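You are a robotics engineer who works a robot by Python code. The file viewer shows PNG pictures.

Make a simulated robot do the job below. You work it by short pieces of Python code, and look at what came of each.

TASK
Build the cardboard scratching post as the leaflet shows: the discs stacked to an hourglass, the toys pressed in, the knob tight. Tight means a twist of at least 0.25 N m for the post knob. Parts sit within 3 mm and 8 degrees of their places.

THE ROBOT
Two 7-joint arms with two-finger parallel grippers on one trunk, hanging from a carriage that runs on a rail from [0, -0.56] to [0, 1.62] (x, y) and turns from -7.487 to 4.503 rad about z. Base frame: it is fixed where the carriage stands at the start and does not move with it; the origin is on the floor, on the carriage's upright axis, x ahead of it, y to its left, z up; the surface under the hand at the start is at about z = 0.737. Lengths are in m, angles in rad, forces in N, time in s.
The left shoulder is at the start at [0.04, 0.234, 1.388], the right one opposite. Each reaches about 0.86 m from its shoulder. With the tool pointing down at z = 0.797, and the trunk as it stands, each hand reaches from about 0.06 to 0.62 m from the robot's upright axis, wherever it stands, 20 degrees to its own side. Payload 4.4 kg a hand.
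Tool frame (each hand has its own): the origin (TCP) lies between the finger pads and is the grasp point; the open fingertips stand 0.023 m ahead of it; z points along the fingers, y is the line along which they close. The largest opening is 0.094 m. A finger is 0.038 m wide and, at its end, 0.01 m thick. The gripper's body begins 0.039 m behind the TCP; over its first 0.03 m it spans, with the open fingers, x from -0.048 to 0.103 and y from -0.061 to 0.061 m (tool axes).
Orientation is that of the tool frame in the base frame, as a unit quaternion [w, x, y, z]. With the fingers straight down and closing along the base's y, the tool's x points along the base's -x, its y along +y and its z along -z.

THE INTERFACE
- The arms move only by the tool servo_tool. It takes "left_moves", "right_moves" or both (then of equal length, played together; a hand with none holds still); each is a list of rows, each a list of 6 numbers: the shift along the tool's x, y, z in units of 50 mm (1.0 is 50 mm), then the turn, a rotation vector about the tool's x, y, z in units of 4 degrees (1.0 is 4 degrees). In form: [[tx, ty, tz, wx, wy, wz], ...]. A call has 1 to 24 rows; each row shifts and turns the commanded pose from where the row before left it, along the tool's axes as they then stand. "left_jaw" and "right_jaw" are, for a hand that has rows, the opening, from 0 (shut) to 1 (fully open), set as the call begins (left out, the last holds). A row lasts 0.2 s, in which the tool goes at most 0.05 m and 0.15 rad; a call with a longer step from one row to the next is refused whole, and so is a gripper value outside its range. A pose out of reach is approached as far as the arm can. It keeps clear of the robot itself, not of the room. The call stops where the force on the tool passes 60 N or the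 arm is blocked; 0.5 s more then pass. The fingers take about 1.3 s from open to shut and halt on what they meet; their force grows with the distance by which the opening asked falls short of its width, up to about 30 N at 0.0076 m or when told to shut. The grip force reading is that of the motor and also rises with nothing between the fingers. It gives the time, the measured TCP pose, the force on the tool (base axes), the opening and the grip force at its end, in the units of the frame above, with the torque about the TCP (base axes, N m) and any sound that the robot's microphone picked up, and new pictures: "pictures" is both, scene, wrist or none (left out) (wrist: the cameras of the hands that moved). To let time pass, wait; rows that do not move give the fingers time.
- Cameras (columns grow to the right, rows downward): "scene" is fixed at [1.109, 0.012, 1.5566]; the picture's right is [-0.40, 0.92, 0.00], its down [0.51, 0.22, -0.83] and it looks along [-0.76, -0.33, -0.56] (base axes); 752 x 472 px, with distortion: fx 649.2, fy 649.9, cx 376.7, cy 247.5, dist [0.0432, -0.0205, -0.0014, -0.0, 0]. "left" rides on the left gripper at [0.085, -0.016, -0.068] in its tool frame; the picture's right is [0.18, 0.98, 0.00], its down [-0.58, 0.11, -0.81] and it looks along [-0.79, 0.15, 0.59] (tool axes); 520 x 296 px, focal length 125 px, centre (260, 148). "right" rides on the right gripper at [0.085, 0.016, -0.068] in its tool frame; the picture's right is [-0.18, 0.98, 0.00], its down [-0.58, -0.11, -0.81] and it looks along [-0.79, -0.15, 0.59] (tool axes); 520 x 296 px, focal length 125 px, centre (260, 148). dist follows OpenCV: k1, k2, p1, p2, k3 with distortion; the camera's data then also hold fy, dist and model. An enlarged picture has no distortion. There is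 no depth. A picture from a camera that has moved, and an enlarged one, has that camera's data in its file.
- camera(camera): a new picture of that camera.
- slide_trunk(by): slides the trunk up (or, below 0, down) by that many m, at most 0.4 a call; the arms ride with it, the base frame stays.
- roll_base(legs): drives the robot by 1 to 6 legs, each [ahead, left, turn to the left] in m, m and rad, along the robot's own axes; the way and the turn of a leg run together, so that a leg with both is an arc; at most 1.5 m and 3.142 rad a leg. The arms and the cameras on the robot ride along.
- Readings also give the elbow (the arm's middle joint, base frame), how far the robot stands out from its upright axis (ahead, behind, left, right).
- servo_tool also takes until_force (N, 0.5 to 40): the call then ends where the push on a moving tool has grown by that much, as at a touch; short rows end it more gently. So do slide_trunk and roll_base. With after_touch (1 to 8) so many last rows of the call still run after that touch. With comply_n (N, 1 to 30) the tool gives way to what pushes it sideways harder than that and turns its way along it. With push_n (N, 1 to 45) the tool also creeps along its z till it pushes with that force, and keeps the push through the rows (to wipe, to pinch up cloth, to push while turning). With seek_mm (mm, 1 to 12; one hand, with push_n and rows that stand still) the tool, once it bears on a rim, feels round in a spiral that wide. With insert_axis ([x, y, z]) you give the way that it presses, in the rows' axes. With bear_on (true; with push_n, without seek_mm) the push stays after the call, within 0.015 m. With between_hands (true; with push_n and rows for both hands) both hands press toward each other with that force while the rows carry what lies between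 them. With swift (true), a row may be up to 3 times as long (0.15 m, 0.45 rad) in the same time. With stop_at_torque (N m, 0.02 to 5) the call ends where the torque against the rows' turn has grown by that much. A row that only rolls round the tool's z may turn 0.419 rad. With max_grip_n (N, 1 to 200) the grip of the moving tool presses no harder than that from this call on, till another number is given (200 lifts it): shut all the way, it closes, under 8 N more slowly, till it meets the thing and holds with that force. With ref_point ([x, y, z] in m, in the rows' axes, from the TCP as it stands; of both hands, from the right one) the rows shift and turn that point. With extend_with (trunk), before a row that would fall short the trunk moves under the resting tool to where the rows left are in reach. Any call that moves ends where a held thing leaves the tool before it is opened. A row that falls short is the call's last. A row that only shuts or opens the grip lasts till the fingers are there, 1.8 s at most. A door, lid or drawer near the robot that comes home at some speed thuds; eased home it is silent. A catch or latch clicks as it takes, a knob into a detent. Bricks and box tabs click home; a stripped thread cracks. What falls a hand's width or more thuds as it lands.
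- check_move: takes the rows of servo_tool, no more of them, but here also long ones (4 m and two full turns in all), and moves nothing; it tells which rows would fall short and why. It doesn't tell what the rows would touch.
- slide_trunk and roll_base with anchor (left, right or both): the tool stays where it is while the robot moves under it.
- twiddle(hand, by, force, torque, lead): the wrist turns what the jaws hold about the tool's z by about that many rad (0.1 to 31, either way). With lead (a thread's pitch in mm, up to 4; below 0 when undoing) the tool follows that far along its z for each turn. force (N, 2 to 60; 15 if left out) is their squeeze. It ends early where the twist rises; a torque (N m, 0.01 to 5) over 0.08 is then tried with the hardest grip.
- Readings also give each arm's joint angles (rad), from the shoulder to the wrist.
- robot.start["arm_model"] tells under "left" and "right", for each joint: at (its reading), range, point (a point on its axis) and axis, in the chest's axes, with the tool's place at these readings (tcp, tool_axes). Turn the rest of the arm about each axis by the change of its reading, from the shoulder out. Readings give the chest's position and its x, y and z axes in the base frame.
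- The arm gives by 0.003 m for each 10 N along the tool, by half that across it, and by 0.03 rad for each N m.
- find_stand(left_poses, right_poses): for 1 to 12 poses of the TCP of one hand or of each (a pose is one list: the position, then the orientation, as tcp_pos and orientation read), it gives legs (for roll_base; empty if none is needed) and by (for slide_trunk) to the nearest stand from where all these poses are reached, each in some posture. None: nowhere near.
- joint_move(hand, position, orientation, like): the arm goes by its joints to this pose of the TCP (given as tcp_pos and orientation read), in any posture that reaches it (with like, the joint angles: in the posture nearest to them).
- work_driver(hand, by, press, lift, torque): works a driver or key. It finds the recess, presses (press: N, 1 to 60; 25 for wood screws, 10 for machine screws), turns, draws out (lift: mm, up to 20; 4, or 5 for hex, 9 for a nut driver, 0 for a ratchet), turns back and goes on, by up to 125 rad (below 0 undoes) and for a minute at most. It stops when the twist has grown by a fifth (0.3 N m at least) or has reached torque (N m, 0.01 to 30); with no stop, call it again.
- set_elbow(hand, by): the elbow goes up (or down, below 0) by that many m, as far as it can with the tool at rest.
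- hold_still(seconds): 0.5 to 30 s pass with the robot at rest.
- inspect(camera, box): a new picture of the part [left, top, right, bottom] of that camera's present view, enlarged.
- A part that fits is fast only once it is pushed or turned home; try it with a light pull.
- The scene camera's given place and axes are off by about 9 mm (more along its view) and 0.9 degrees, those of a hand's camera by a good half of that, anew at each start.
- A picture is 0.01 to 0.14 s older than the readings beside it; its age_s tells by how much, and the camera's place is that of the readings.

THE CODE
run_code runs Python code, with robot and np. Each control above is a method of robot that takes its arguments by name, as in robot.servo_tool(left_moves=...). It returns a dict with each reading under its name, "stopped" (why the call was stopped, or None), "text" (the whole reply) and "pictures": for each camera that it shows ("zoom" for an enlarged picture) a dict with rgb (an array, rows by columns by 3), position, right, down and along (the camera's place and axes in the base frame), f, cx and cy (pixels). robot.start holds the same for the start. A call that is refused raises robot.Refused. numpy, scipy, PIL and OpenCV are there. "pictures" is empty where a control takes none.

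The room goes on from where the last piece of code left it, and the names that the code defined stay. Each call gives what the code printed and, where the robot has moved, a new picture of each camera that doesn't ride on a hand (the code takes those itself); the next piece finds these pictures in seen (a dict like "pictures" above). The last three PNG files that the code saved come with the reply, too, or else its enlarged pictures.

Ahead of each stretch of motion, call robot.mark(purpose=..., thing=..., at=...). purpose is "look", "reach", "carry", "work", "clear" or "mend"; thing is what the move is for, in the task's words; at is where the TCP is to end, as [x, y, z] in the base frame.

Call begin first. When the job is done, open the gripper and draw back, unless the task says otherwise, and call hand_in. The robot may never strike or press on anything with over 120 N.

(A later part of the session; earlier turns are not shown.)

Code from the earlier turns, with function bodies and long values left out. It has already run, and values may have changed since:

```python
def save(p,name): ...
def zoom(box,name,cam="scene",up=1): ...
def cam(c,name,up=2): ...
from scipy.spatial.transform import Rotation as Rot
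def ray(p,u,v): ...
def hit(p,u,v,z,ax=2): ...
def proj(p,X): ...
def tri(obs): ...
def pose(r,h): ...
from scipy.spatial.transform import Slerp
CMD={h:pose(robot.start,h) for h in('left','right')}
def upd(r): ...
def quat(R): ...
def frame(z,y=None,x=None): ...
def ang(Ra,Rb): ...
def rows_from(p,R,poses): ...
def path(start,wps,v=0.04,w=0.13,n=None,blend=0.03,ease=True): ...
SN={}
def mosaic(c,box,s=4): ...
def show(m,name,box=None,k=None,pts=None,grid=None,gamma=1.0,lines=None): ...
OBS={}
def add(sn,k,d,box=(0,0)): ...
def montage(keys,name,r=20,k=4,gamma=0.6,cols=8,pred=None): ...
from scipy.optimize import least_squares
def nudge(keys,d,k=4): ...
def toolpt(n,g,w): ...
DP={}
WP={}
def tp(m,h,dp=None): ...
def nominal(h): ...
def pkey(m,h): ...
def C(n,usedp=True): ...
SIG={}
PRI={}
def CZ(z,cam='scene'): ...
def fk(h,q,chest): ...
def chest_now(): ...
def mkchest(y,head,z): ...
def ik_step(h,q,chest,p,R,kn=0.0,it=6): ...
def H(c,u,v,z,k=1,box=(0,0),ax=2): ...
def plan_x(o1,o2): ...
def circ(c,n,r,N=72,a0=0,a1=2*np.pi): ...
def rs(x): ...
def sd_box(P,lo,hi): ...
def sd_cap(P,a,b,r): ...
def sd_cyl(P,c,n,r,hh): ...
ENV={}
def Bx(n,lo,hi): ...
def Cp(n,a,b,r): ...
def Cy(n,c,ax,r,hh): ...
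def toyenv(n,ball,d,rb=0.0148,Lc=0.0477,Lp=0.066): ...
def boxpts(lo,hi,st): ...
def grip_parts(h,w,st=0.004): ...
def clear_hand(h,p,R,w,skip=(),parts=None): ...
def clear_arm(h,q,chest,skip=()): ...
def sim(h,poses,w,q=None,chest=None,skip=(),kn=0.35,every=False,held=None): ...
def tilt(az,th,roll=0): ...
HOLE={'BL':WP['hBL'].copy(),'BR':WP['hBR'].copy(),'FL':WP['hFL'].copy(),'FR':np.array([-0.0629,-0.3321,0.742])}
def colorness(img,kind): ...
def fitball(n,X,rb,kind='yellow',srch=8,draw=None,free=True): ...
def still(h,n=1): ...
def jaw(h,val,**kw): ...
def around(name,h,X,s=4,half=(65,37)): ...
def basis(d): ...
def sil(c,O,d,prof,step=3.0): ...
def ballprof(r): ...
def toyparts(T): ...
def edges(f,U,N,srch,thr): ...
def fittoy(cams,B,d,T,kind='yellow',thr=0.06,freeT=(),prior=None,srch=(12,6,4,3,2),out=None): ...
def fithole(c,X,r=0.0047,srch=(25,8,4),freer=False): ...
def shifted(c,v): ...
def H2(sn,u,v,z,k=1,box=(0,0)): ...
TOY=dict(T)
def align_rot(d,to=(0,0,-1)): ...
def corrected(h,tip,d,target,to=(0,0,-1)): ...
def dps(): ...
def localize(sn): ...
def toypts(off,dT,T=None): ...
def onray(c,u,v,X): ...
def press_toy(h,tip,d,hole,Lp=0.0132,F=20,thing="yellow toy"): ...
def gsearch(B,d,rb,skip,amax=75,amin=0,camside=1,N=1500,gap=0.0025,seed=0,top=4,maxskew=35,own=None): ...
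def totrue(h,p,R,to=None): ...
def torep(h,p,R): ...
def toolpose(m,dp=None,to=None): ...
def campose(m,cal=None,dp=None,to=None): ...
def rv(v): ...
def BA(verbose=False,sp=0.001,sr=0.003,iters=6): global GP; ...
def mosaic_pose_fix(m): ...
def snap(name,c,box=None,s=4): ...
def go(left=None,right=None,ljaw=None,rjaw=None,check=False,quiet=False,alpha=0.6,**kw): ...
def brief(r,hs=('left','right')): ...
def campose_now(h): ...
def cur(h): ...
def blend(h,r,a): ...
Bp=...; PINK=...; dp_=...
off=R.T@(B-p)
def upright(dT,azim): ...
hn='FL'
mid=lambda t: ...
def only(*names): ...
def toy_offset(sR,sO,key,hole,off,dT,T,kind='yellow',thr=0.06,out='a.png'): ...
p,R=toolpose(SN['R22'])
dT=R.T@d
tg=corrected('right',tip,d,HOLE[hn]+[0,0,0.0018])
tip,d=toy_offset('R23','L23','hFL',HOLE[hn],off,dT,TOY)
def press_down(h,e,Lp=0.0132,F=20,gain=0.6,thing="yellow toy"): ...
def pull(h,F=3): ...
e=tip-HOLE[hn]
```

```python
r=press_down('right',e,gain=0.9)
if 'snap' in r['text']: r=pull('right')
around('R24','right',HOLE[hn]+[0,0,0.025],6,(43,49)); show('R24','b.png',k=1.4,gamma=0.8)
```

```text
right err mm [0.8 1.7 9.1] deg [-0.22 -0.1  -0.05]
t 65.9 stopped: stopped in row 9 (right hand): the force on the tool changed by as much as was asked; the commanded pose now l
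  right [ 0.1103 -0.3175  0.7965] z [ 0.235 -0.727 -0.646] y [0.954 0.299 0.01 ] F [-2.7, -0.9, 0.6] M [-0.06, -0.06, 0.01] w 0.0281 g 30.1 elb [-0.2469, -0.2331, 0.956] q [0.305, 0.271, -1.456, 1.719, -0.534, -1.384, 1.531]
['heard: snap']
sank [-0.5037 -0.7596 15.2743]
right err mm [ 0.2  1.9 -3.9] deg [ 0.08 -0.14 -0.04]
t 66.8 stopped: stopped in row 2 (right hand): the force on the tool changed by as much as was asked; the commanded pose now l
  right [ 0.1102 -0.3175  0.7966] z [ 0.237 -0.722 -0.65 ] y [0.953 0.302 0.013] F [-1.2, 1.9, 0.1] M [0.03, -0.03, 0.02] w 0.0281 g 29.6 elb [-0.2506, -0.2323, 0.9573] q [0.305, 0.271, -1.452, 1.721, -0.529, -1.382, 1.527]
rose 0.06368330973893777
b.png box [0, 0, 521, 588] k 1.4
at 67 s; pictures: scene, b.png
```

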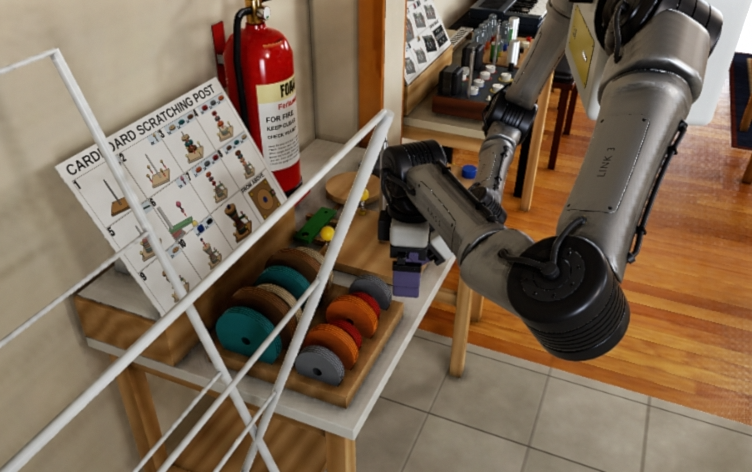

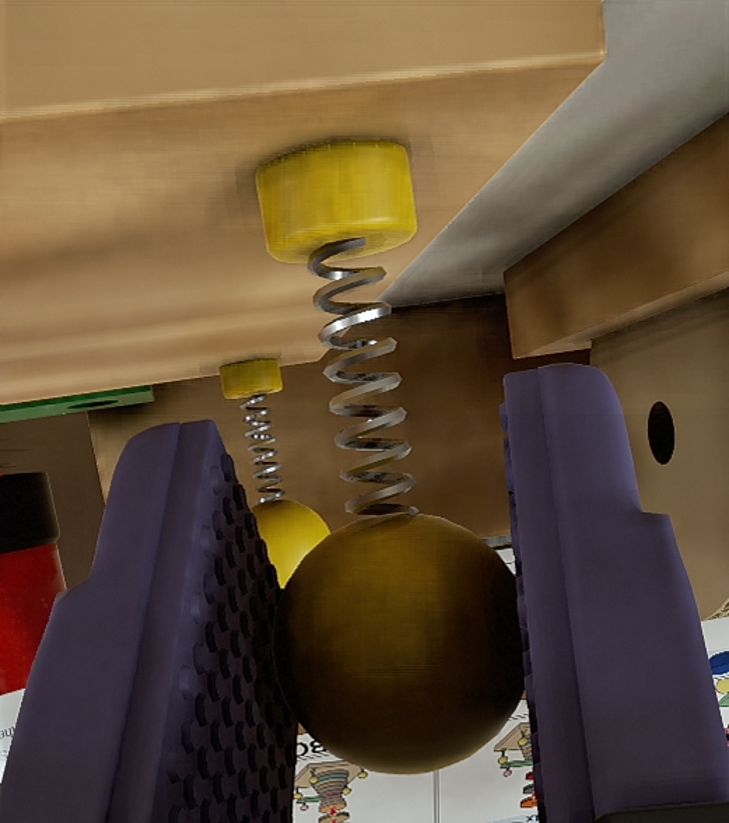

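```python
toyenv('TFL',HOLE['FL']+[0,0,0.0516],[0,0,-1])
Bp,dp_,PINK=fittoy([C('R15'),C('R13'),C('R3')],Bp,dp_,PINK,kind='pink',thr=0.03,freeT=('s0','s1','sp'),srch=(4,3,2))
Bx('base',[-0.0840,-0.529,0.717],[0.1358,-0.3092,0.7424])
azp=np.degrees(np.arctan2(-dp_[1],-dp_[0])); print(azp)
p,R=CMD['right']
for th,m1,m2 in((10,0.009,0.012),(15,0.0085,0.012),(20,0.008,0.012),(25,0.0075,0.012)):
    Rg=tilt(azp,th,180); off=np.array([-0.019+m1,0,0.023-m2]); pg=Bp-Rg@off
    print(th,'alpha',np.degrees(np.arccos(Rg[:,2]@dp_)).round(0),[(round(a*1000,1),b,c) for a,b,c in clear_hand('right',pg,Rg,0.036)[:6]])
Rg=tilt(azp,12,180); off=np.array([-0.0105,0,0.0115]); pg=Bp-Rg@off
out=(p-R[:,2]*0.03+[0,0,0.02],R); pre=(pg-Rg[:,2]*0.04,Rg)
ps=path((p,R),[out,(np.array([0.02,-0.285,0.85]),tilt(135,28)),(np.array([-0.085,-0.335,0.83]),tilt(170,0)),pre],blend=0.02)
q=sim('right',ps,0.038); q=sim('right',path(pre,[(pg,Rg)]),0.036,q=q)
HOLE['pb5']=H(C('ZA'),621,667,0.7374,1.6); print(HOLE['pb5'],H(C('R3'),889,12,0.7374,0.6731))
dT=Rg.T@dp_; Ri=upright(dT,110); pi_=HOLE['pb5']+[0,0,PINK['s1']]-Ri@off
sl=Slerp([0,1],Rot.from_matrix([Rg,Ri])); mid=lambda t: sl(t).as_matrix()
ps2=path((pg,Rg),[(pg+[0,0,0.04],mid(0.05)),(np.array([-0.15,-0.33,0.815]),mid(0.7)),(pi_+[0,0,0.035],Ri),(pi_,Ri)],blend=0.015)
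q=sim('right',ps2,0.025,q=q,skip=['pink'])
```

```text
B [-0.0965 -0.3534  0.737 ] d [-0.9563  0.0239 -0.2915] tip [-0.1377 -0.3523  0.7244] n [234, 125, 65, 182, 85, 62, 98, 70, 0] med 0.46 {'s0': np.float64(26.75), 's1': np.float64(35.38), 'sp': np.float64(43.13)}
-1.4337077016834094
10 alpha 63.0 [(1.7, 'f+', 'base'), (2.9, 'f-', 'base'), (5.0, 'f-', 'pink'), (5.1, 'f+', 'pink'), (6.6, 'f+', 'table'), (6.6, 'f-', 'table')]
15 alpha 58.0 [(1.7, 'f+', 'base'), (2.9, 'f-', 'base'), (5.0, 'f-', 'pink'), (5.1, 'f+', 'pink'), (6.2, 'f+', 'table'), (6.2, 'f-', 'table')]
20 alpha 53.0 [(1.8, 'f+', 'base'), (2.8, 'f-', 'base'), (5.0, 'f-', 'pink'), (5.1, 'f+', 'pink'), (6.0, 'f+', 'table'), (6.0, 'f-', 'table')]
25 alpha 48.0 [(1.4, 'f+', 'base'), (2.1, 'f-', 'base'), (5.0, 'f-', 'pink'), (5.1, 'f+', 'pink'), (6.0, 'f+', 'table'), (6.0, 'f-', 'table')]
right 15 rows; ikerr 0.0000 maxdq 0.14 lim 0.35 q [ 0.59  0.69 -1.47  1.88  0.68 -1.52  0.01] elb [-0.371 -0.329  1.054] [(6.4, 'f+', 'TFL', 0), (7.1, 'f-', 'TFL', 0), (20.7, 'f-', 'base', 14), (20.7, 'f+', 'base', 14), (21.3, 'f-', 'pink', 14), (21.3, 'f+', 'pink', 14), (37.3, 'wrist', 'post', 14)]
right 2 rows; ikerr 0.0000 maxdq 0.06 lim 0.53 q [ 0.54  0.67 -1.48  1.76  0.64 -1.43 -0.03] elb [-0.367 -0.318  1.043] [(1.9, 'f+', 'base', 1), (3.1, 'f-', 'base', 1), (5.0, 'f-', 'pink', 1), (5.1, 'f+', 'pink', 1), (7.0, 'f+', 'table', 1), (7.0, 'f-', 'table', 1), (10.9, 'f-', 'pboard', 1)]
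[-0.1903 -0.3342  0.7374] [-0.188  -0.3343  0.7374]
right 16 rows; ikerr 0.0000 maxdq 0.19 lim 0.38 q [-0.47  0.75 -0.67  1.86 -1.21 -0.66  1.83] elb [-0.476 -0.065  1.043] [(4.0, 'f-', 'pboard', 15), (4.0, 'f+', 'pboard', 15), (6.3, 'f+', 'base', 0), (8.2, 'f-', 'base', 0), (24.4, 'f+', 'table', 15), (24.4, 'f-', 'table', 15), (27.8, 'cam', 'table', 15)]
at 67 s; pictures: none, as the robot has not moved
```

```python
off=np.array([-0.0112,0,0.0118]); pg=Bp-Rg@off
robot.mark(purpose="clear",thing="yellow toy",at=out[0].tolist())
r=jaw('right',0.42)
robot.mark(purpose="reach",thing="pink toy",at=pg.tolist())
pre=(pg-Rg[:,2]*0.03,Rg)
ps=path(CMD['right'],[out,(np.array([0.02,-0.285,0.85]),tilt(135,28)),(np.array([-0.085,-0.335,0.83]),tilt(170,0)),pre],blend=0.02)
r=go(right=ps,alpha=0.3)
snap('R25','right',[0,0,520,222]); 
c=C('R25'); show('R25','a.png',pts=proj(c,[Bp,WP['pb2'],WP['pb4'],WP['pb3'],WP['pbc2'],HOLE['pb5'],WP['hFR']]))
```

```text
t 67.7 stopped: None
  right [ 0.11   -0.3193  0.7956] z [ 0.239 -0.723 -0.649] y [0.953 0.302 0.014] F [0.5, 0.2, 0.1] M [0.0, -0.02, 0.01] w 0.0391 g 0.0 elb [-0.251, -0.2356, 0.9562] q [0.307, 0.271, -1.452, 1.719, -0.527, -1.381, 1.527]
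right err mm [-0.  -0.5  0.1] deg [ 0.15 -0.23 -0.13]
t 71.1 stopped: None
  right [-0.0991 -0.354   0.7811] z [-0.204  0.009 -0.979] y [0.027 1.    0.003] F [0.3, -0.6, -0.8] M [-0.02, 0.02, 0.04] w 0.0391 g 0.1 elb [-0.3619, -0.3662, 1.0859] q [0.775, 0.684, -1.728, 1.861, 0.763, -1.391, 0.129]
a.png box [0, 0, 2080, 888] k 0.6731
at 71 s; pictures: scene, a.png
```

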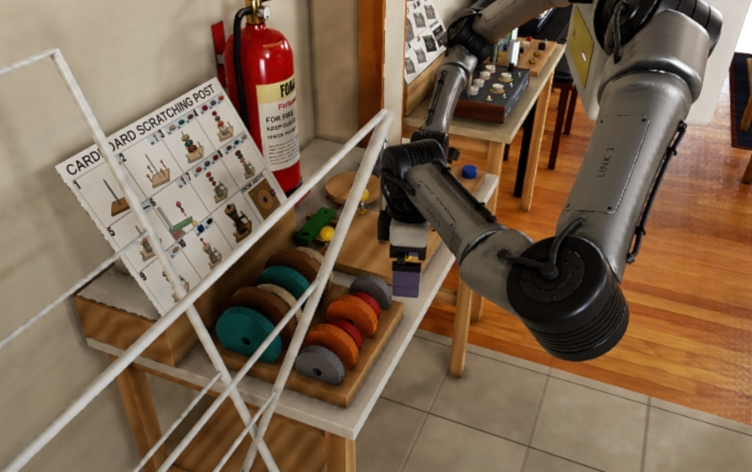

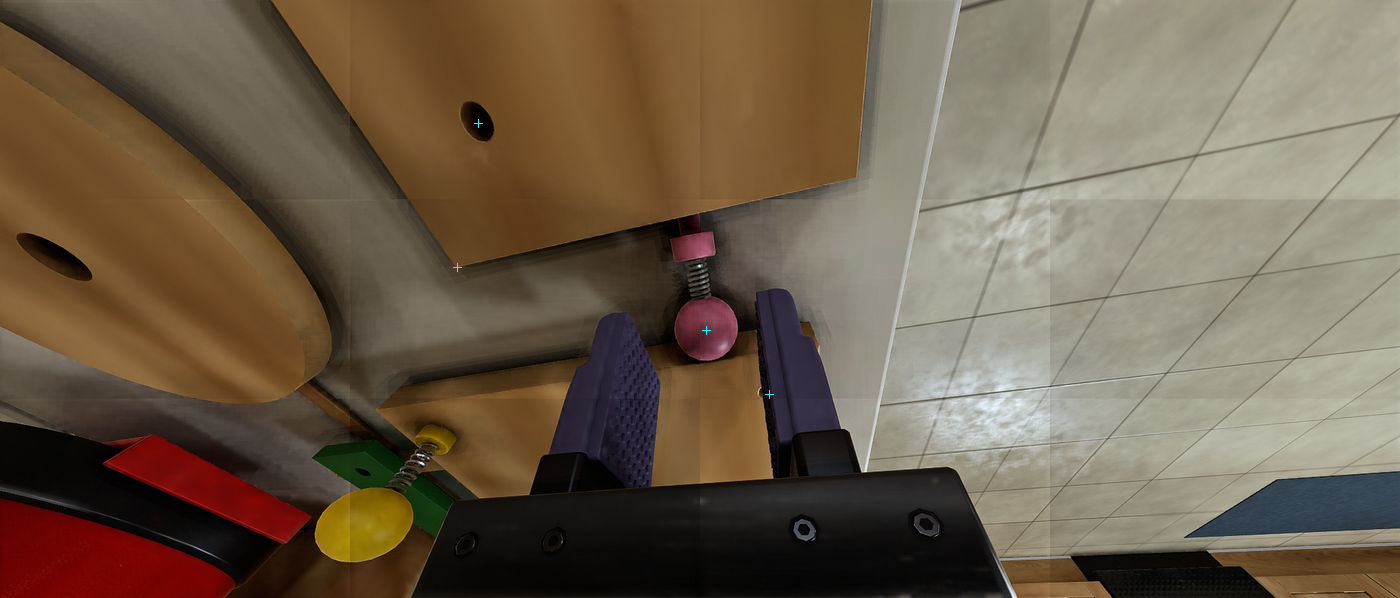

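```python
add('R25',0.6731,{'pb4':(477.5,121),'pbc2':(456,267),'gs':(362,471),'plateh':(54,257)})
uv,_,_=fitball('R25',Bp,0.0131,'pink',srch=8); OBS[('R25','pink')]=uv
OBS.pop(('R25','plateh'))
BA(sp=0.0008); m=SN['R25']; pt,Rt=toolpose(m,DP[pkey(m,'right')]); print((pt-CMD['right'][0])*1000, WP['pink'])
CMD['right']=(0.5*(pt+CMD['right'][0]),CMD['right'][1])
pg=WP['pink']-Rg@off
r=go(right=[(pg-Rg[:,2]*s,Rg) for s in(0.018,0.008,0.003,0)],until_force=4,alpha=0.3)
if not r['stopped']: r=jaw('right',0.0)
snap('R26','right',[195,40,325,188])
B,d,_=fittoy([C('R26')],Bp,dp_,PINK,kind='pink',thr=0.03,out='a.png'); p,R=toolpose(SN['R26']); off=R.T@(B-p); dT=R.T@d; print('ball in tool',off,dT)
```

```text
R25 ball uv [1049.1  488.6] r at that range 13.41 mm inl 76 centre for rb [-0.0987 -0.3531  0.7395]
BA n 171 median 0.32 big: []
[ 0.7686 -0.1307 -0.4439] [-0.0967 -0.3534  0.7373]
right err mm [-0.2  0.9 -0.3] deg [ 0.13 -0.37 -0.13]
t 72.8 stopped: None
  right [-0.1048 -0.3523  0.7506] z [-0.202  0.007 -0.979] y [0.027 1.    0.001] F [-0.7, -0.4, -0.2] M [0.02, 0.0, 0.01] w 0.0391 g 0.1 elb [-0.3515, -0.3625, 1.0775] q [0.747, 0.663, -1.756, 1.775, 0.737, -1.316, 0.117]
t 73.6 stopped: None
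  right [-0.1053 -0.3528  0.7508] z [-0.208  0.003 -0.978] y [ 0.027  1.    -0.003] F [0.7, 0.3, -0.3] M [0.04, 0.0, -0.01] w 0.0239 g 29.7 elb [-0.3534, -0.3629, 1.0741] q [0.749, 0.661, -1.758, 1.777, 0.733, -1.328, 0.122]
B [-0.0958 -0.3521  0.7356] d [-0.9213 -0.0189 -0.3884] tip [-0.1356 -0.3529  0.7189] n [126, 131, 71] med 0.46 {}
tmp.png box [147, 163, 384, 527] k 2.1993
ball in tool [-0.0115 -0.      0.0129] [ 0.8189 -0.0431  0.5724]
at 74 s; pictures: scene, a.png
```

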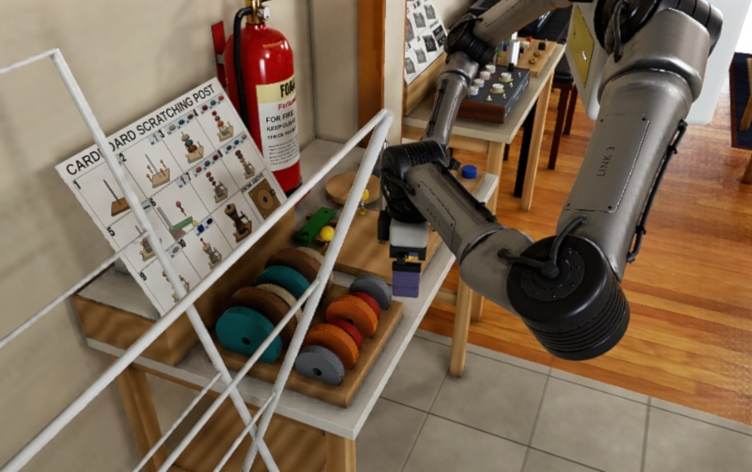

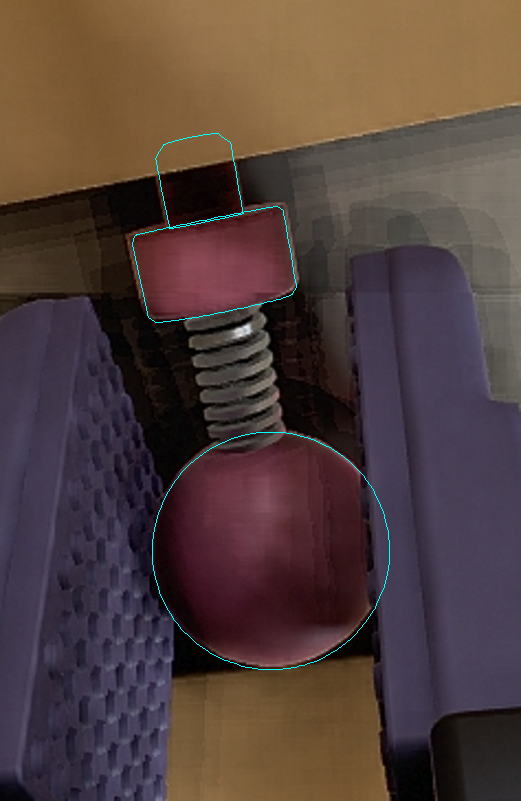

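```python
ENV.pop('pink')
pg,Rg=CMD['right']; dT=Rg.T@dp_; dT[1]=-0.03; dT/=np.linalg.norm(dT); off=np.array([-0.0112,0,0.0122])
HOLE['pb5']=np.array([-0.189,-0.3343,0.7374]); Ri=upright(dT,115); pi_=HOLE['pb5']+[0,0,PINK['s1']]-Ri@off
sl=Slerp([0,1],Rot.from_matrix([Rg,Ri])); mid=lambda t: sl(t).as_matrix()
ps=[(pg+[0,0,0.006],Rg),(pg+[0.0005,0,0.018],mid(0.03))]
ps+=path(ps[-1],[(pg+[-0.003,0,0.045],mid(0.15)),(np.array([-0.16,-0.33,0.81]),mid(0.75)),(pi_+[0,0,0.016],Ri)],blend=0.015,w=0.14)
q=sim('right',ps,0.024,held=toypts(off,dT,PINK)); sim('right',[(pi_,Ri)],0.024,q=q)
robot.mark(purpose="carry",thing="pink toy",at=pi_.tolist())
r=go(right=ps,alpha=0.2); hn='pb5'
around('R27','right',HOLE[hn]+[0,0,0.025],6,(43,49)); around('S27','scene',HOLE[hn]+[0,0,0.03],6,(62,38))
for s,f in(('R27','a.png'),('S27','b.png')): show(s,f,k=1.6,pts=proj(C(s),[HOLE[hn]]),gamma=0.8)
```

```text
right 15 rows; ikerr 0.0000 maxdq 0.23 lim 0.40 q [-0.41  0.87 -0.8   1.91 -1.19 -0.69  1.9 ] elb [-0.498 -0.1    1.063] [(-0.2, 'held', 'base', 0), (0.5, 'held', 'pboard', 0), (4.2, 'f+', 'base', 0), (5.1, 'f-', 'base', 0), (8.3, 'held', 'table', 0), (10.3, 'f-', 'pboard', 0), (11.1, 'f+', 'pboard', 0)]
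right 1 rows; ikerr 0.0000 maxdq 0.06 lim 0.66 q [-0.4   0.84 -0.79  1.85 -1.24 -0.66  1.94] elb [-0.49  -0.095  1.054] [(3.1, 'f-', 'pboard', 0), (4.1, 'f+', 'pboard', 0), (23.5, 'f-', 'table', 0), (24.5, 'f+', 'table', 0), (25.8, 'cam', 'table', 0), (26.2, 'body', 'pboard', 0), (37.1, 'body', 'washer', 0)]
right err mm [-0.2  1.6  0.9] deg [ 0.04 -0.12  0.14]
t 77.1 stopped: None
  right [-0.1959 -0.3186  0.7857] z [ 0.374 -0.793 -0.482] y [0.912 0.409 0.033] F [-0.7, -1.0, 0.3] M [0.03, 0.0, 0.02] w 0.0239 g 29.6 elb [-0.5013, -0.1743, 1.0779] q [-0.079, 0.993, -1.262, 1.92, -1.14, -0.932, 2.04]
a.png box [0, 0, 520, 588] k 1.6
b.png box [0, 0, 760, 472] k 1.6
at 77 s; pictures: scene, a.png, b.png
```

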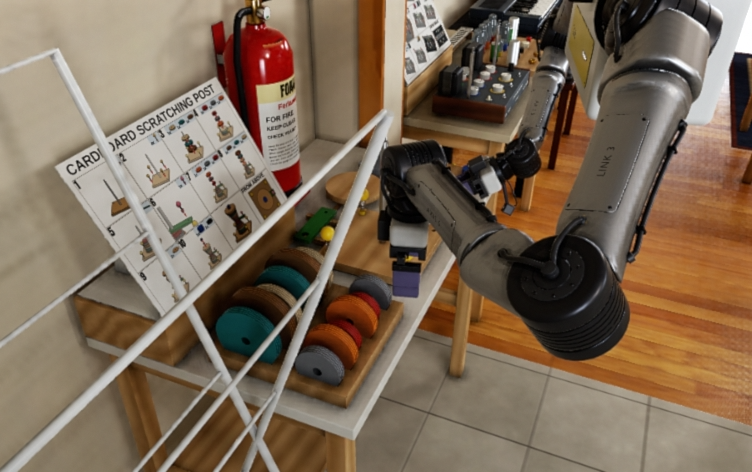

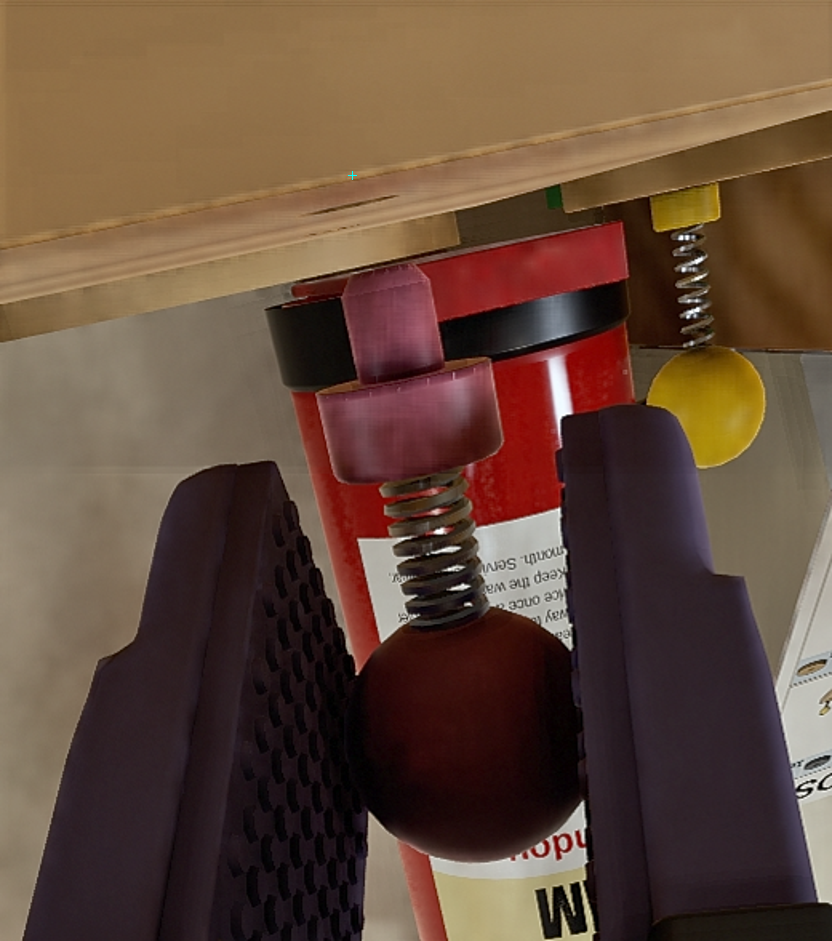

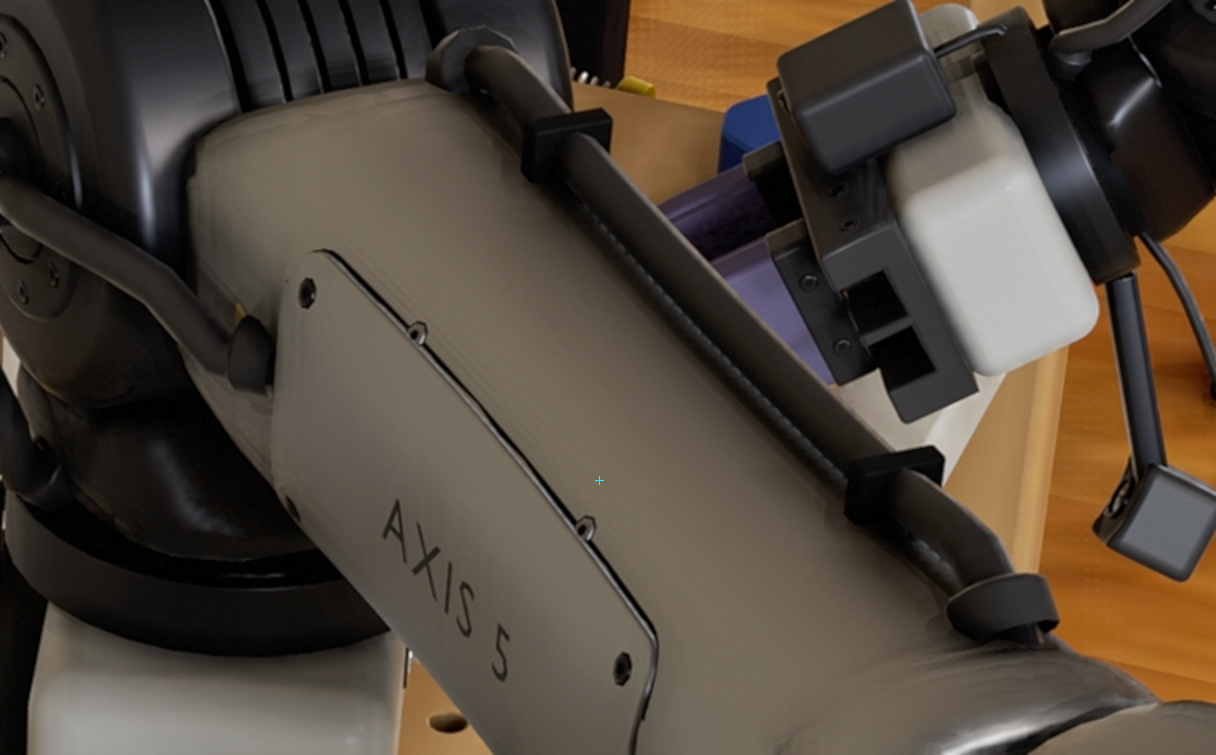

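```python
snap('R28','right',[0,0,520,222]); c=C('R28')
tb=lambda n: HOLE[n]+[0,0,0.0516]
show('R28','a.png',pts=proj(c,[HOLE['pb5'],tb('BR'),tb('BL'),WP['cFR'],WP['cFL'],WP['pbc4'],WP['tabc2'],[-0.1393,-0.2995,0.7374],WP['greyh'],[0.0255,-0.4187,1.002]]))
```

```text
a.png box [0, 0, 2080, 888] k 0.6731
at 77 s; pictures: a.png
```

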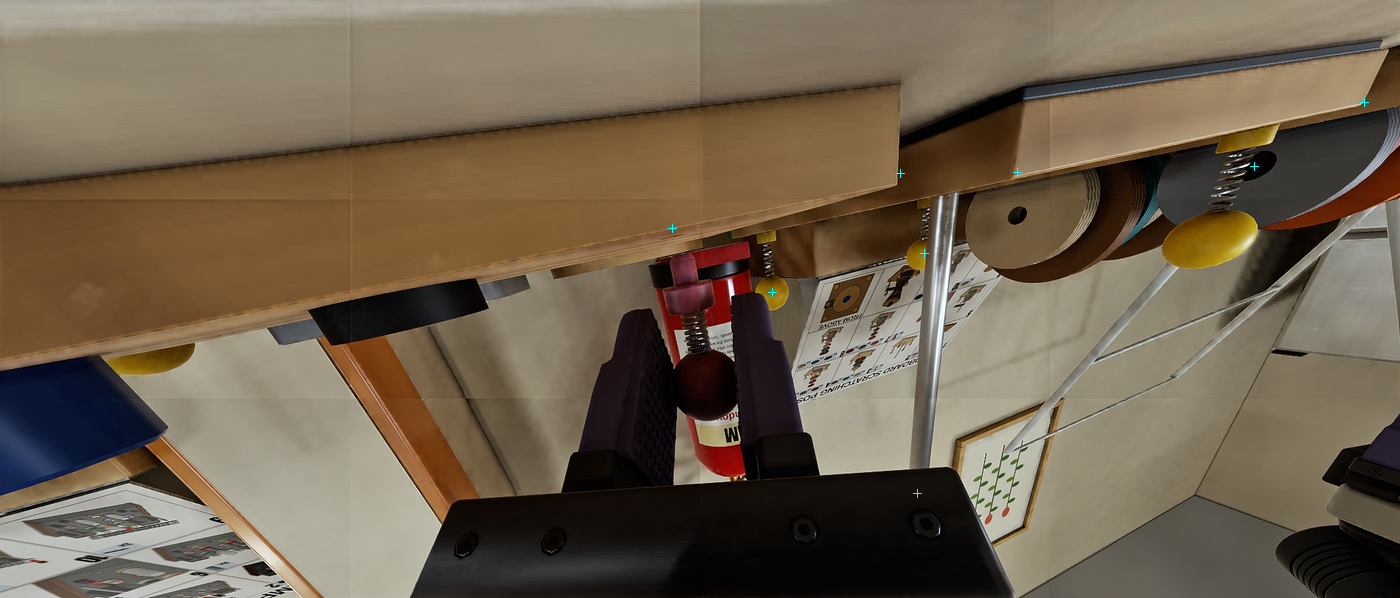

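```python
c=C('R28'); print(c['position'])
show('R28','a.png',[1250,80,1650,330],k=3.5,gamma=0.8)
def zat(c,u,v,xy):
    o,d=ray(c,u,v); t=((np.array(xy)-o[:2])@d[:2])/(d[:2]@d[:2]); return o+t*d
k=0.6731
print('pb corner top',zat(c,897/k,186/k,[-0.1393,-0.2995]),'bottom',zat(c,902/k,83/k,[-0.1393,-0.2995]))
print('base corner top',zat(c,1019/k,175/k,WP['cFR'][:2]),'bottom',zat(c,1025/k,101/k,WP['cFR'][:2]),'mat',zat(c,1025/k,86/k,WP['cFR'][:2]))
print('hole',zat(C('R27'),353/1.6,205/1.6,HOLE['pb5'][:2]))
print('R25 corner',H(C('R25'),858,178,0.7374,k),'ZB corner',H(C('ZB'),789,458,0.7374,1.6),H(C('ZB'),783,528,0.717,1.6))
show('R28','b.png',[0,200,800,700],k=1.7,gamma=0.8)
```

```text
[-0.2187 -0.2239  0.7439]
a.png box [1250, 80, 1650, 330] k 3.5
pb corner top [-0.1398 -0.3     0.7398] bottom [-0.1397 -0.2999  0.7198]
base corner top [-0.0826 -0.3091  0.7428] bottom [-0.0834 -0.3103  0.7239] mat [-0.0837 -0.3108  0.7203]
hole [-0.1894 -0.3344  0.7397]
R25 corner [-0.139  -0.2987  0.7374] ZB corner [-0.1417 -0.3001  0.7374] [-0.1419 -0.2999  0.717 ]
b.png box [0, 200, 800, 700] k 1.7
at 77 s; pictures: a.png, b.png
```

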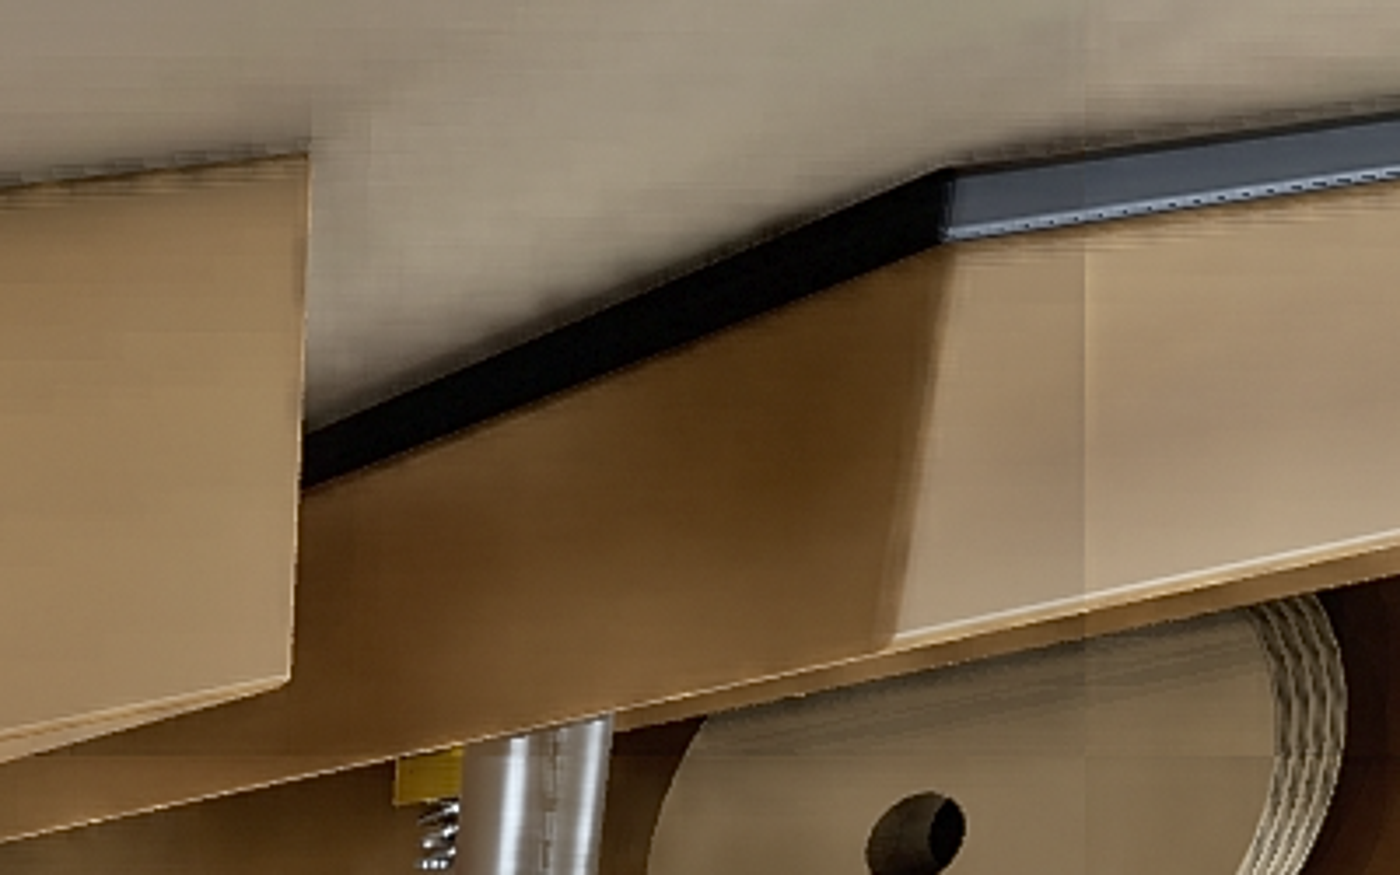

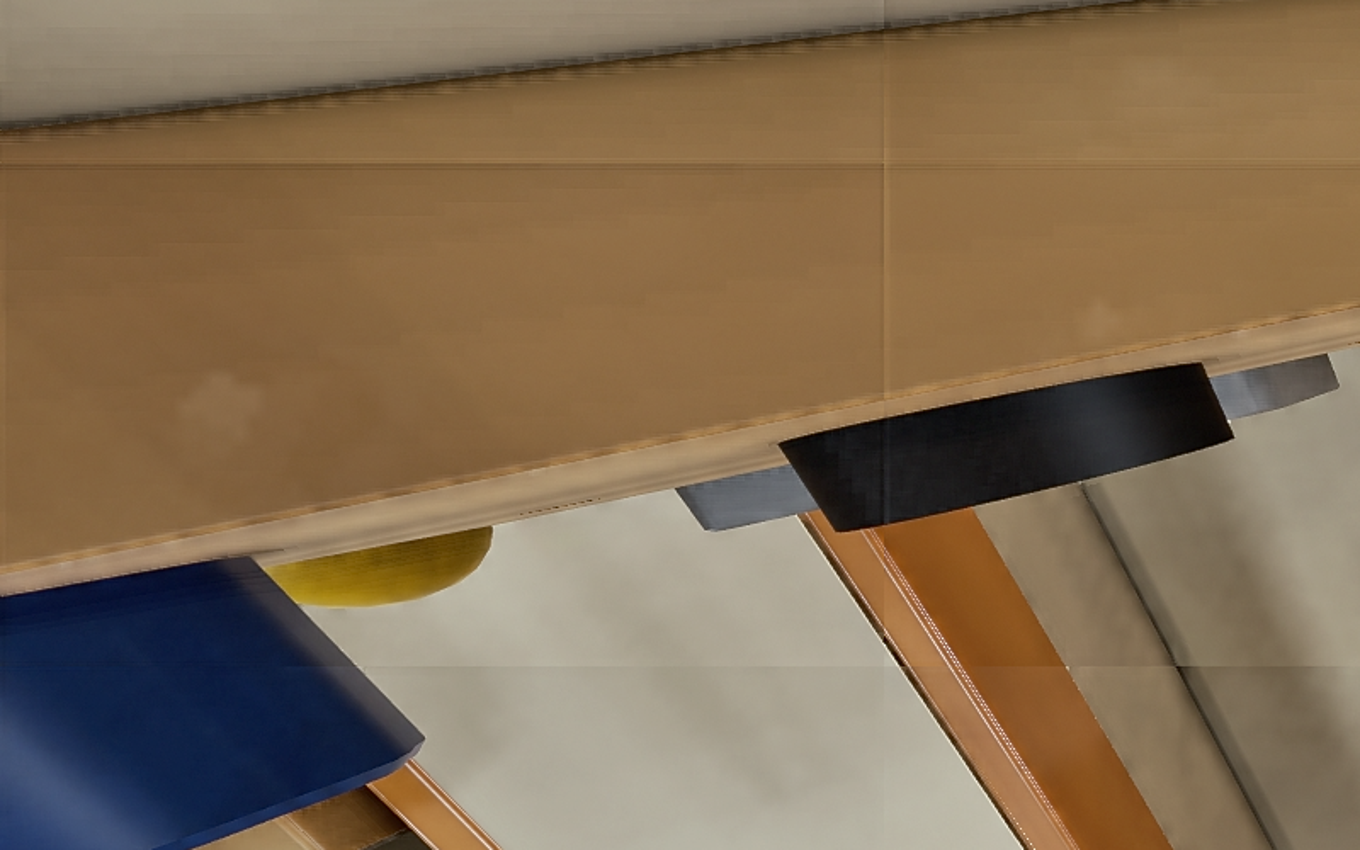

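```python
n0=len(OBS)
add('R28',3.5,{'pbc3':(290,680),'pbc3b':(308,153),'cFR':(893,640),'cFRb':(946,243)},(1250,80)); add('R28',k,{'greyh':(1256,166),'cFL':(1364,106),'cFLb':(1389,50),'tanh':(1017,215)})
add('R25',k,{'pbc3':(858,178)}); add('ZB',1.6,{'pbc3':(789,458),'pbc3b':(783,528),'cFR':(678,553),'cFRb':(676,613)}); add('R20',1.6,{'tanh':(744,558)}); add('R3',k,{'tanh':(1046,323)})
add('R27',1.6,{'pb5':(353,205)}); add('ZB',1.6,{'pb5':(716,333)})
keys=list(OBS)[n0:]; montage(keys,'a.png',r=24,k=3,cols=6,gamma=0.8)
SIG.update(pbc3=1.5,pbc3b=1.5,cFRb=2); WP['pb5']=HOLE['pb5'].copy(); PRI.clear()
BA(True,sp=0.001); dps()
for n in ['hBR','hFR','hFL','cFR','cFRb','cFL','cFLb','pb1','pb4','pb5','pbc1','pbc2','pbc3','pbc3b','pbc4','tabc','tabc2','Y2','Y4','rackc']: print(n,WP[n])
```

```text
scene deg [ 1.05 -0.53 -0.38] mm [ 4.1  6.9 -7.3]
left deg [-0.13 -0.31 -0.2 ] mm [ 6.4  0.1 -4.3]
right deg [ 0.4  -0.08  0.04] mm [-1.9 -0.3  5.4]
toff left [-0.08 -0.04  0.07] [ 0.  -0.6 -0.3] sd [0.9 0.9 1. ]
toff right [-0.09 -0.05  0.03] [-0.1  0.3  0.1] sd [0.5 0.4 0.8]
BA n 189 median 0.32 big: []
left [ 0.4454 -0.0506  1.0096] [ 0.07 -0.   -0.01] [ 0.2  0.1 -0.2]
right [ 0.358  -0.2798  1.1101] [0.05 0.01 0.01] [ 0.1  0.3 -0.3]
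right [ 0.3141 -0.4259  0.9809] [ 0.   -0.01 -0.01] [-0.2  0.6 -0.3]
left [0.3298 0.2707 1.0411] [0.01 0.02 0.04] [ 0.1  0.1 -0. ]
right [-0.1693 -0.4222  1.1099] [-0.04 -0.09 -0.04] [-0.  -0.5  0.5]
left [ 0.3512 -0.2437  1.0407] [-0.08 -0.04  0.01] [ 0.  -0.2  0.2]
right [-0.2564 -0.3667  0.8609] [ 0.1  -0.03 -0.07] [ 0.4  0.8 -0.3]
right [-0.2837 -0.4275  0.811 ] [ 0.   -0.02 -0.02] [ 0.1 -0.1 -0.2]
right [ 0.1104 -0.512   0.8265] [ 0.   -0.02  0.01] [0.4 0.  0.3]
left [ 0.3517 -0.2424  0.9596] [ 0.01  0.01 -0.03] [-0.1  0.1 -0. ]
right [-0.0751 -0.5166  0.8213] [-0.04  0.02 -0.  ] [-0.3 -0.9 -1. ]
right [-0.1196 -0.4255  0.7894] [-0.02  0.01  0.02] [-0.5  0.9 -0.6]
right [-0.1272 -0.3926  0.7641] [-0.01 -0.01 -0.01] [ 0.3 -1.   0.7]
right [-0.1311 -0.4565  0.7635] [ 0.02 -0.01  0.05] [-0.9 -0.   0.8]
right [ 0.1067 -0.3157  0.8174] [ 0.02  0.02 -0.02] [-0.  -0.2 -0.1]
left [ 0.3538 -0.2436  0.9599] [ 0.01  0.01 -0.02] [-0.1  0.1 -0. ]
right [ 0.1053 -0.3171  0.8146] [-0.    0.03 -0.01] [-0.9 -0.1 -0.1]
left [ 0.3539 -0.2437  0.96  ] [ 0.01  0.02 -0.01] [-0.1  0.1  0. ]
right [ 0.1092 -0.3177  0.8111] [-0.01 -0.02  0.  ] [ 0.5 -0.1  0.4]
left [ 0.354  -0.2434  0.9599] [ 0.01  0.03 -0.02] [-0.2  0.1  0.1]
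right [-0.0988 -0.3543  0.7818] [0.04 0.01 0.07] [0.1 0.1 0.3]
right [-0.1964 -0.3182  0.7861] [-0.06 -0.02 -0.05] [ 1.1 -0.2 -0.4]
hBR [-0.0622 -0.5066  0.7431]
hFR [-0.062  -0.3309  0.7433]
hFL [ 0.1136 -0.3309  0.7435]
cFR [-0.0833 -0.3094  0.7431]
cFRb [-0.0854 -0.3088  0.7241]
cFL [ 0.1354 -0.3095  0.7436]
cFLb [ 0.1354 -0.3099  0.7244]
pb1 [-0.3543 -0.4038  0.7389]
pb4 [-0.1743 -0.4038  0.739 ]
pb5 [-0.1886 -0.3337  0.7397]
pbc1 [-0.389  -0.4383  0.7389]
pbc2 [-0.1393 -0.4387  0.7385]
pbc3 [-0.1394 -0.2992  0.7396]
pbc3b [-0.1395 -0.2993  0.72  ]
pbc4 [-0.3895 -0.2995  0.7385]
tabc [ 0.4972 -0.2714  0.7162]
tabc2 [-0.4175 -0.2698  0.7177]
Y2 [-0.1236 -0.4255  0.7339]
Y4 [-0.4089 -0.4385  0.7336]
rackc [ 0.4633 -0.3001  0.7462]
at 77 s; pictures: a.png
```

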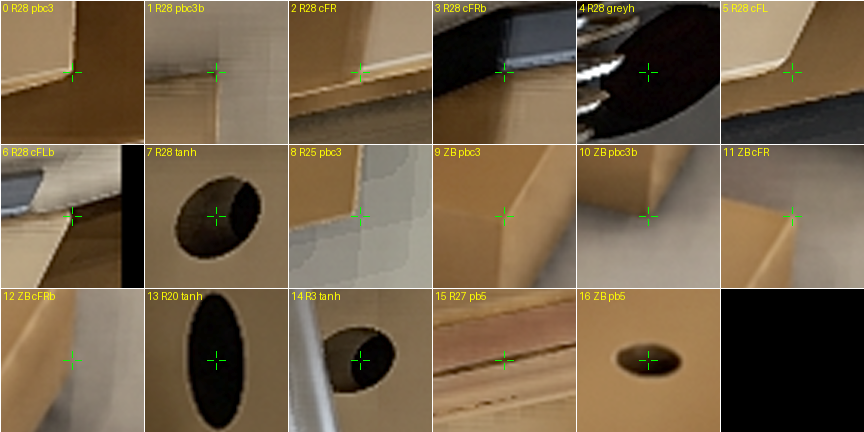

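```python
_cn=colorness
def colorness(img,kind):
    if kind=='pink2':
        im=img.astype(np.float32)+4; return np.clip((im[...,2]-im[...,1]-4)/(im[...,2]+im[...,1]+40),0,0.12)
    return _cn(img,kind)
c=C('R27'); m=SN['R27']; p,R=toolpose(m,DP[pkey(m,'right')]); HOLE['pb5']=WP['pb5'].copy()
ob=np.array([(470,862),(345,735),(380,648),(385,825),(560,830),(545,632),(430,855),(520,852)])/1.6
Rr=np.array([ray(c,*e)[1] for e in ob]); o=c['position']
f=least_squares(lambda x:np.linalg.norm(np.cross(Rr,x-o),axis=1)-0.0131,p+R@off); Bb=f.x; print('ball in tool',R.T@(Bb-p),(f.fun*1000).round(2))
B,d,T=fittoy([c],Bb,R@dT,PINK,kind='pink2',thr=0.008,prior=lambda B,d:(B-Bb)/0.00005,srch=(10,6,4,3),out='a.png')
print('tip-hole',(B+d*PINK['sp']-HOLE['pb5'])*1000)
show('R27','b.png',[170,100,350,320],k=5,gamma=0.7,lines=[proj(c,circ(B+d*s,d,r_)) for s,r_ in((PINK['s1'],0.0076),(PINK['s0'],0.0076),(PINK['sp'],0.0028))]+[proj(c,circ(HOLE['pb5'],[0,0,1],0.0045))])
```

```text
ball in tool [-0.0131 -0.0004  0.0145] [-0.02  0.09  0.05 -0.14  0.19 -0.1   0.02 -0.1 ]
B [-0.1871 -0.3347  0.7907] d [ 0.0102 -0.0202 -0.9997] tip [-0.1867 -0.3355  0.7476] n [4, 59, 39] med 0.51 {}
tmp.png box [142, 122, 435, 588] k 1.718
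tip-hole [ 1.9237 -1.8413  7.8771]
b.png box [170, 100, 350, 320] k 5
at 77 s; pictures: a.png, b.png
```

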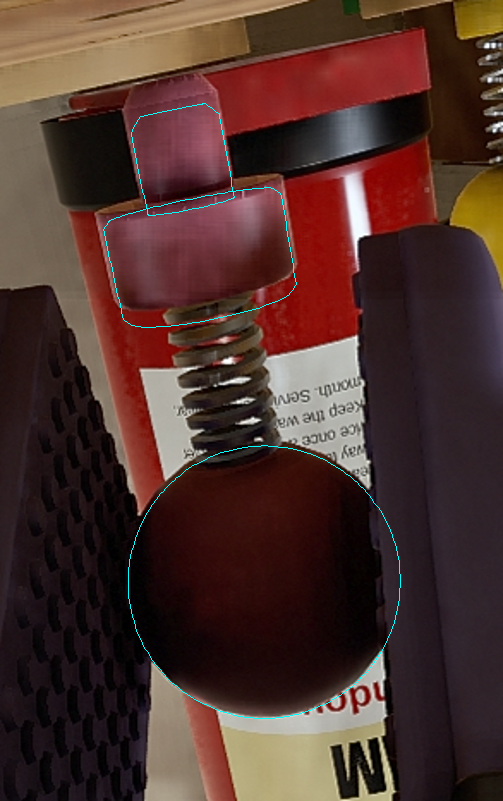

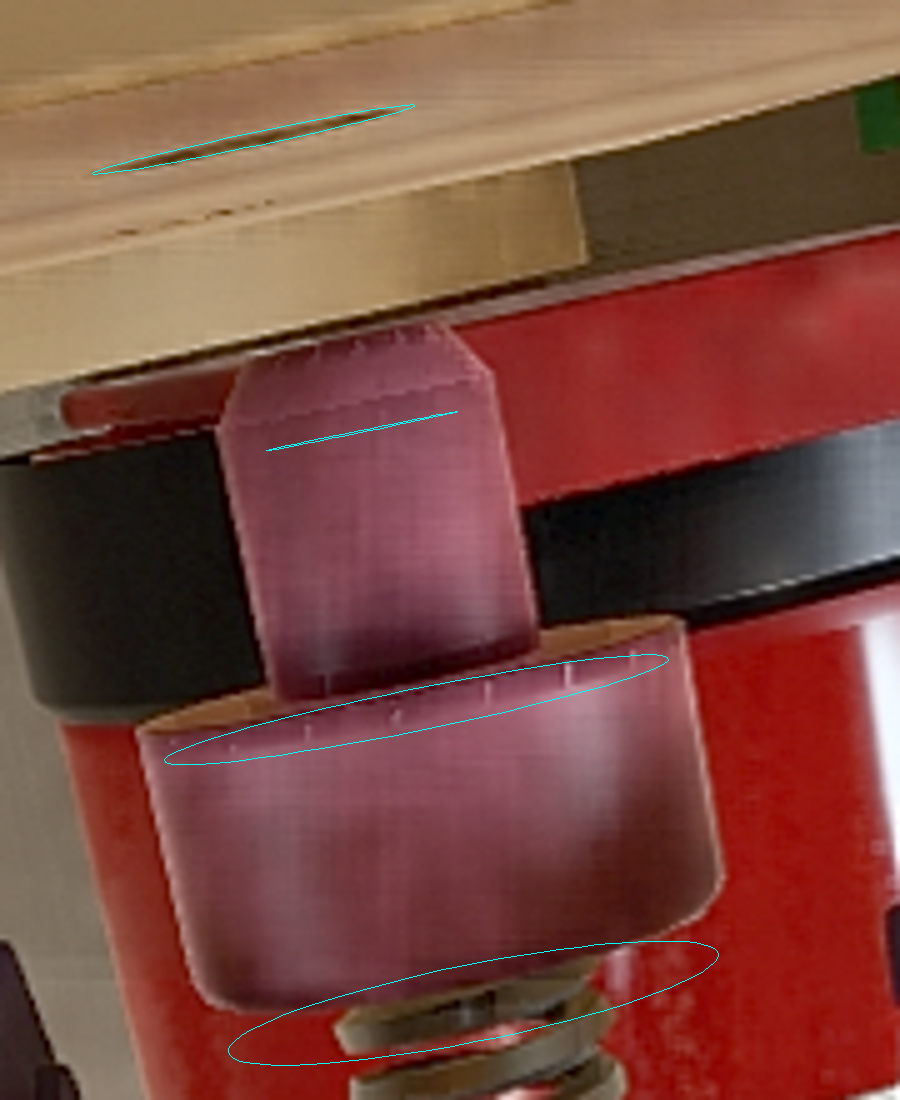

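```python
PINK.update(rb=0.0129,rc=0.0079,s0=0.0277,s1=0.0357,rp=0.0039,sp=0.0452)
p,R=CMD['right']; pa=cur('right')[0]; print((pa-p)*1000)
p0=0.5*(p+pa)-0.00135*np.array([0.96,0.27,0]); p0[2]=p[2]
r=go(right=[(p0-[0,0,z],R) for z in(0.002,0.005,0.008,0.012,0.015,0.017,0.0185)],until_force=4)
q=CMD['right'][0]; CMD['right']=(np.array([p0[0],p0[1],q[2]]),R); print('sank',(pa-q)*1000)
around('R29','right',HOLE[hn]+[0,0,0.015],6,(43,49)); show('R29','a.png',k=1.6,gamma=0.8)
```

```text
[-0.271   1.6717  1.2316]
right err mm [ 0.5  1.3 13.6] deg [0.04 0.01 0.12]
t 78.3 stopped: stopped in row 4 (right hand): the force on the tool changed by as much as was asked; the commanded pose now l
  right [-0.1967 -0.3187  0.781 ] z [ 0.371 -0.793 -0.483] y [0.912 0.409 0.03 ] F [0.1, -0.3, 0.7] M [0.03, -0.02, 0.01] w 0.0239 g 29.8 elb [-0.4989, -0.1751, 1.0769] q [-0.08, 0.986, -1.26, 1.901, -1.15, -0.925, 2.053]
sank [ 0.6837 -0.0801  6.1196]
a.png box [0, 0, 520, 587] k 1.6
at 78 s; pictures: scene, a.png
```

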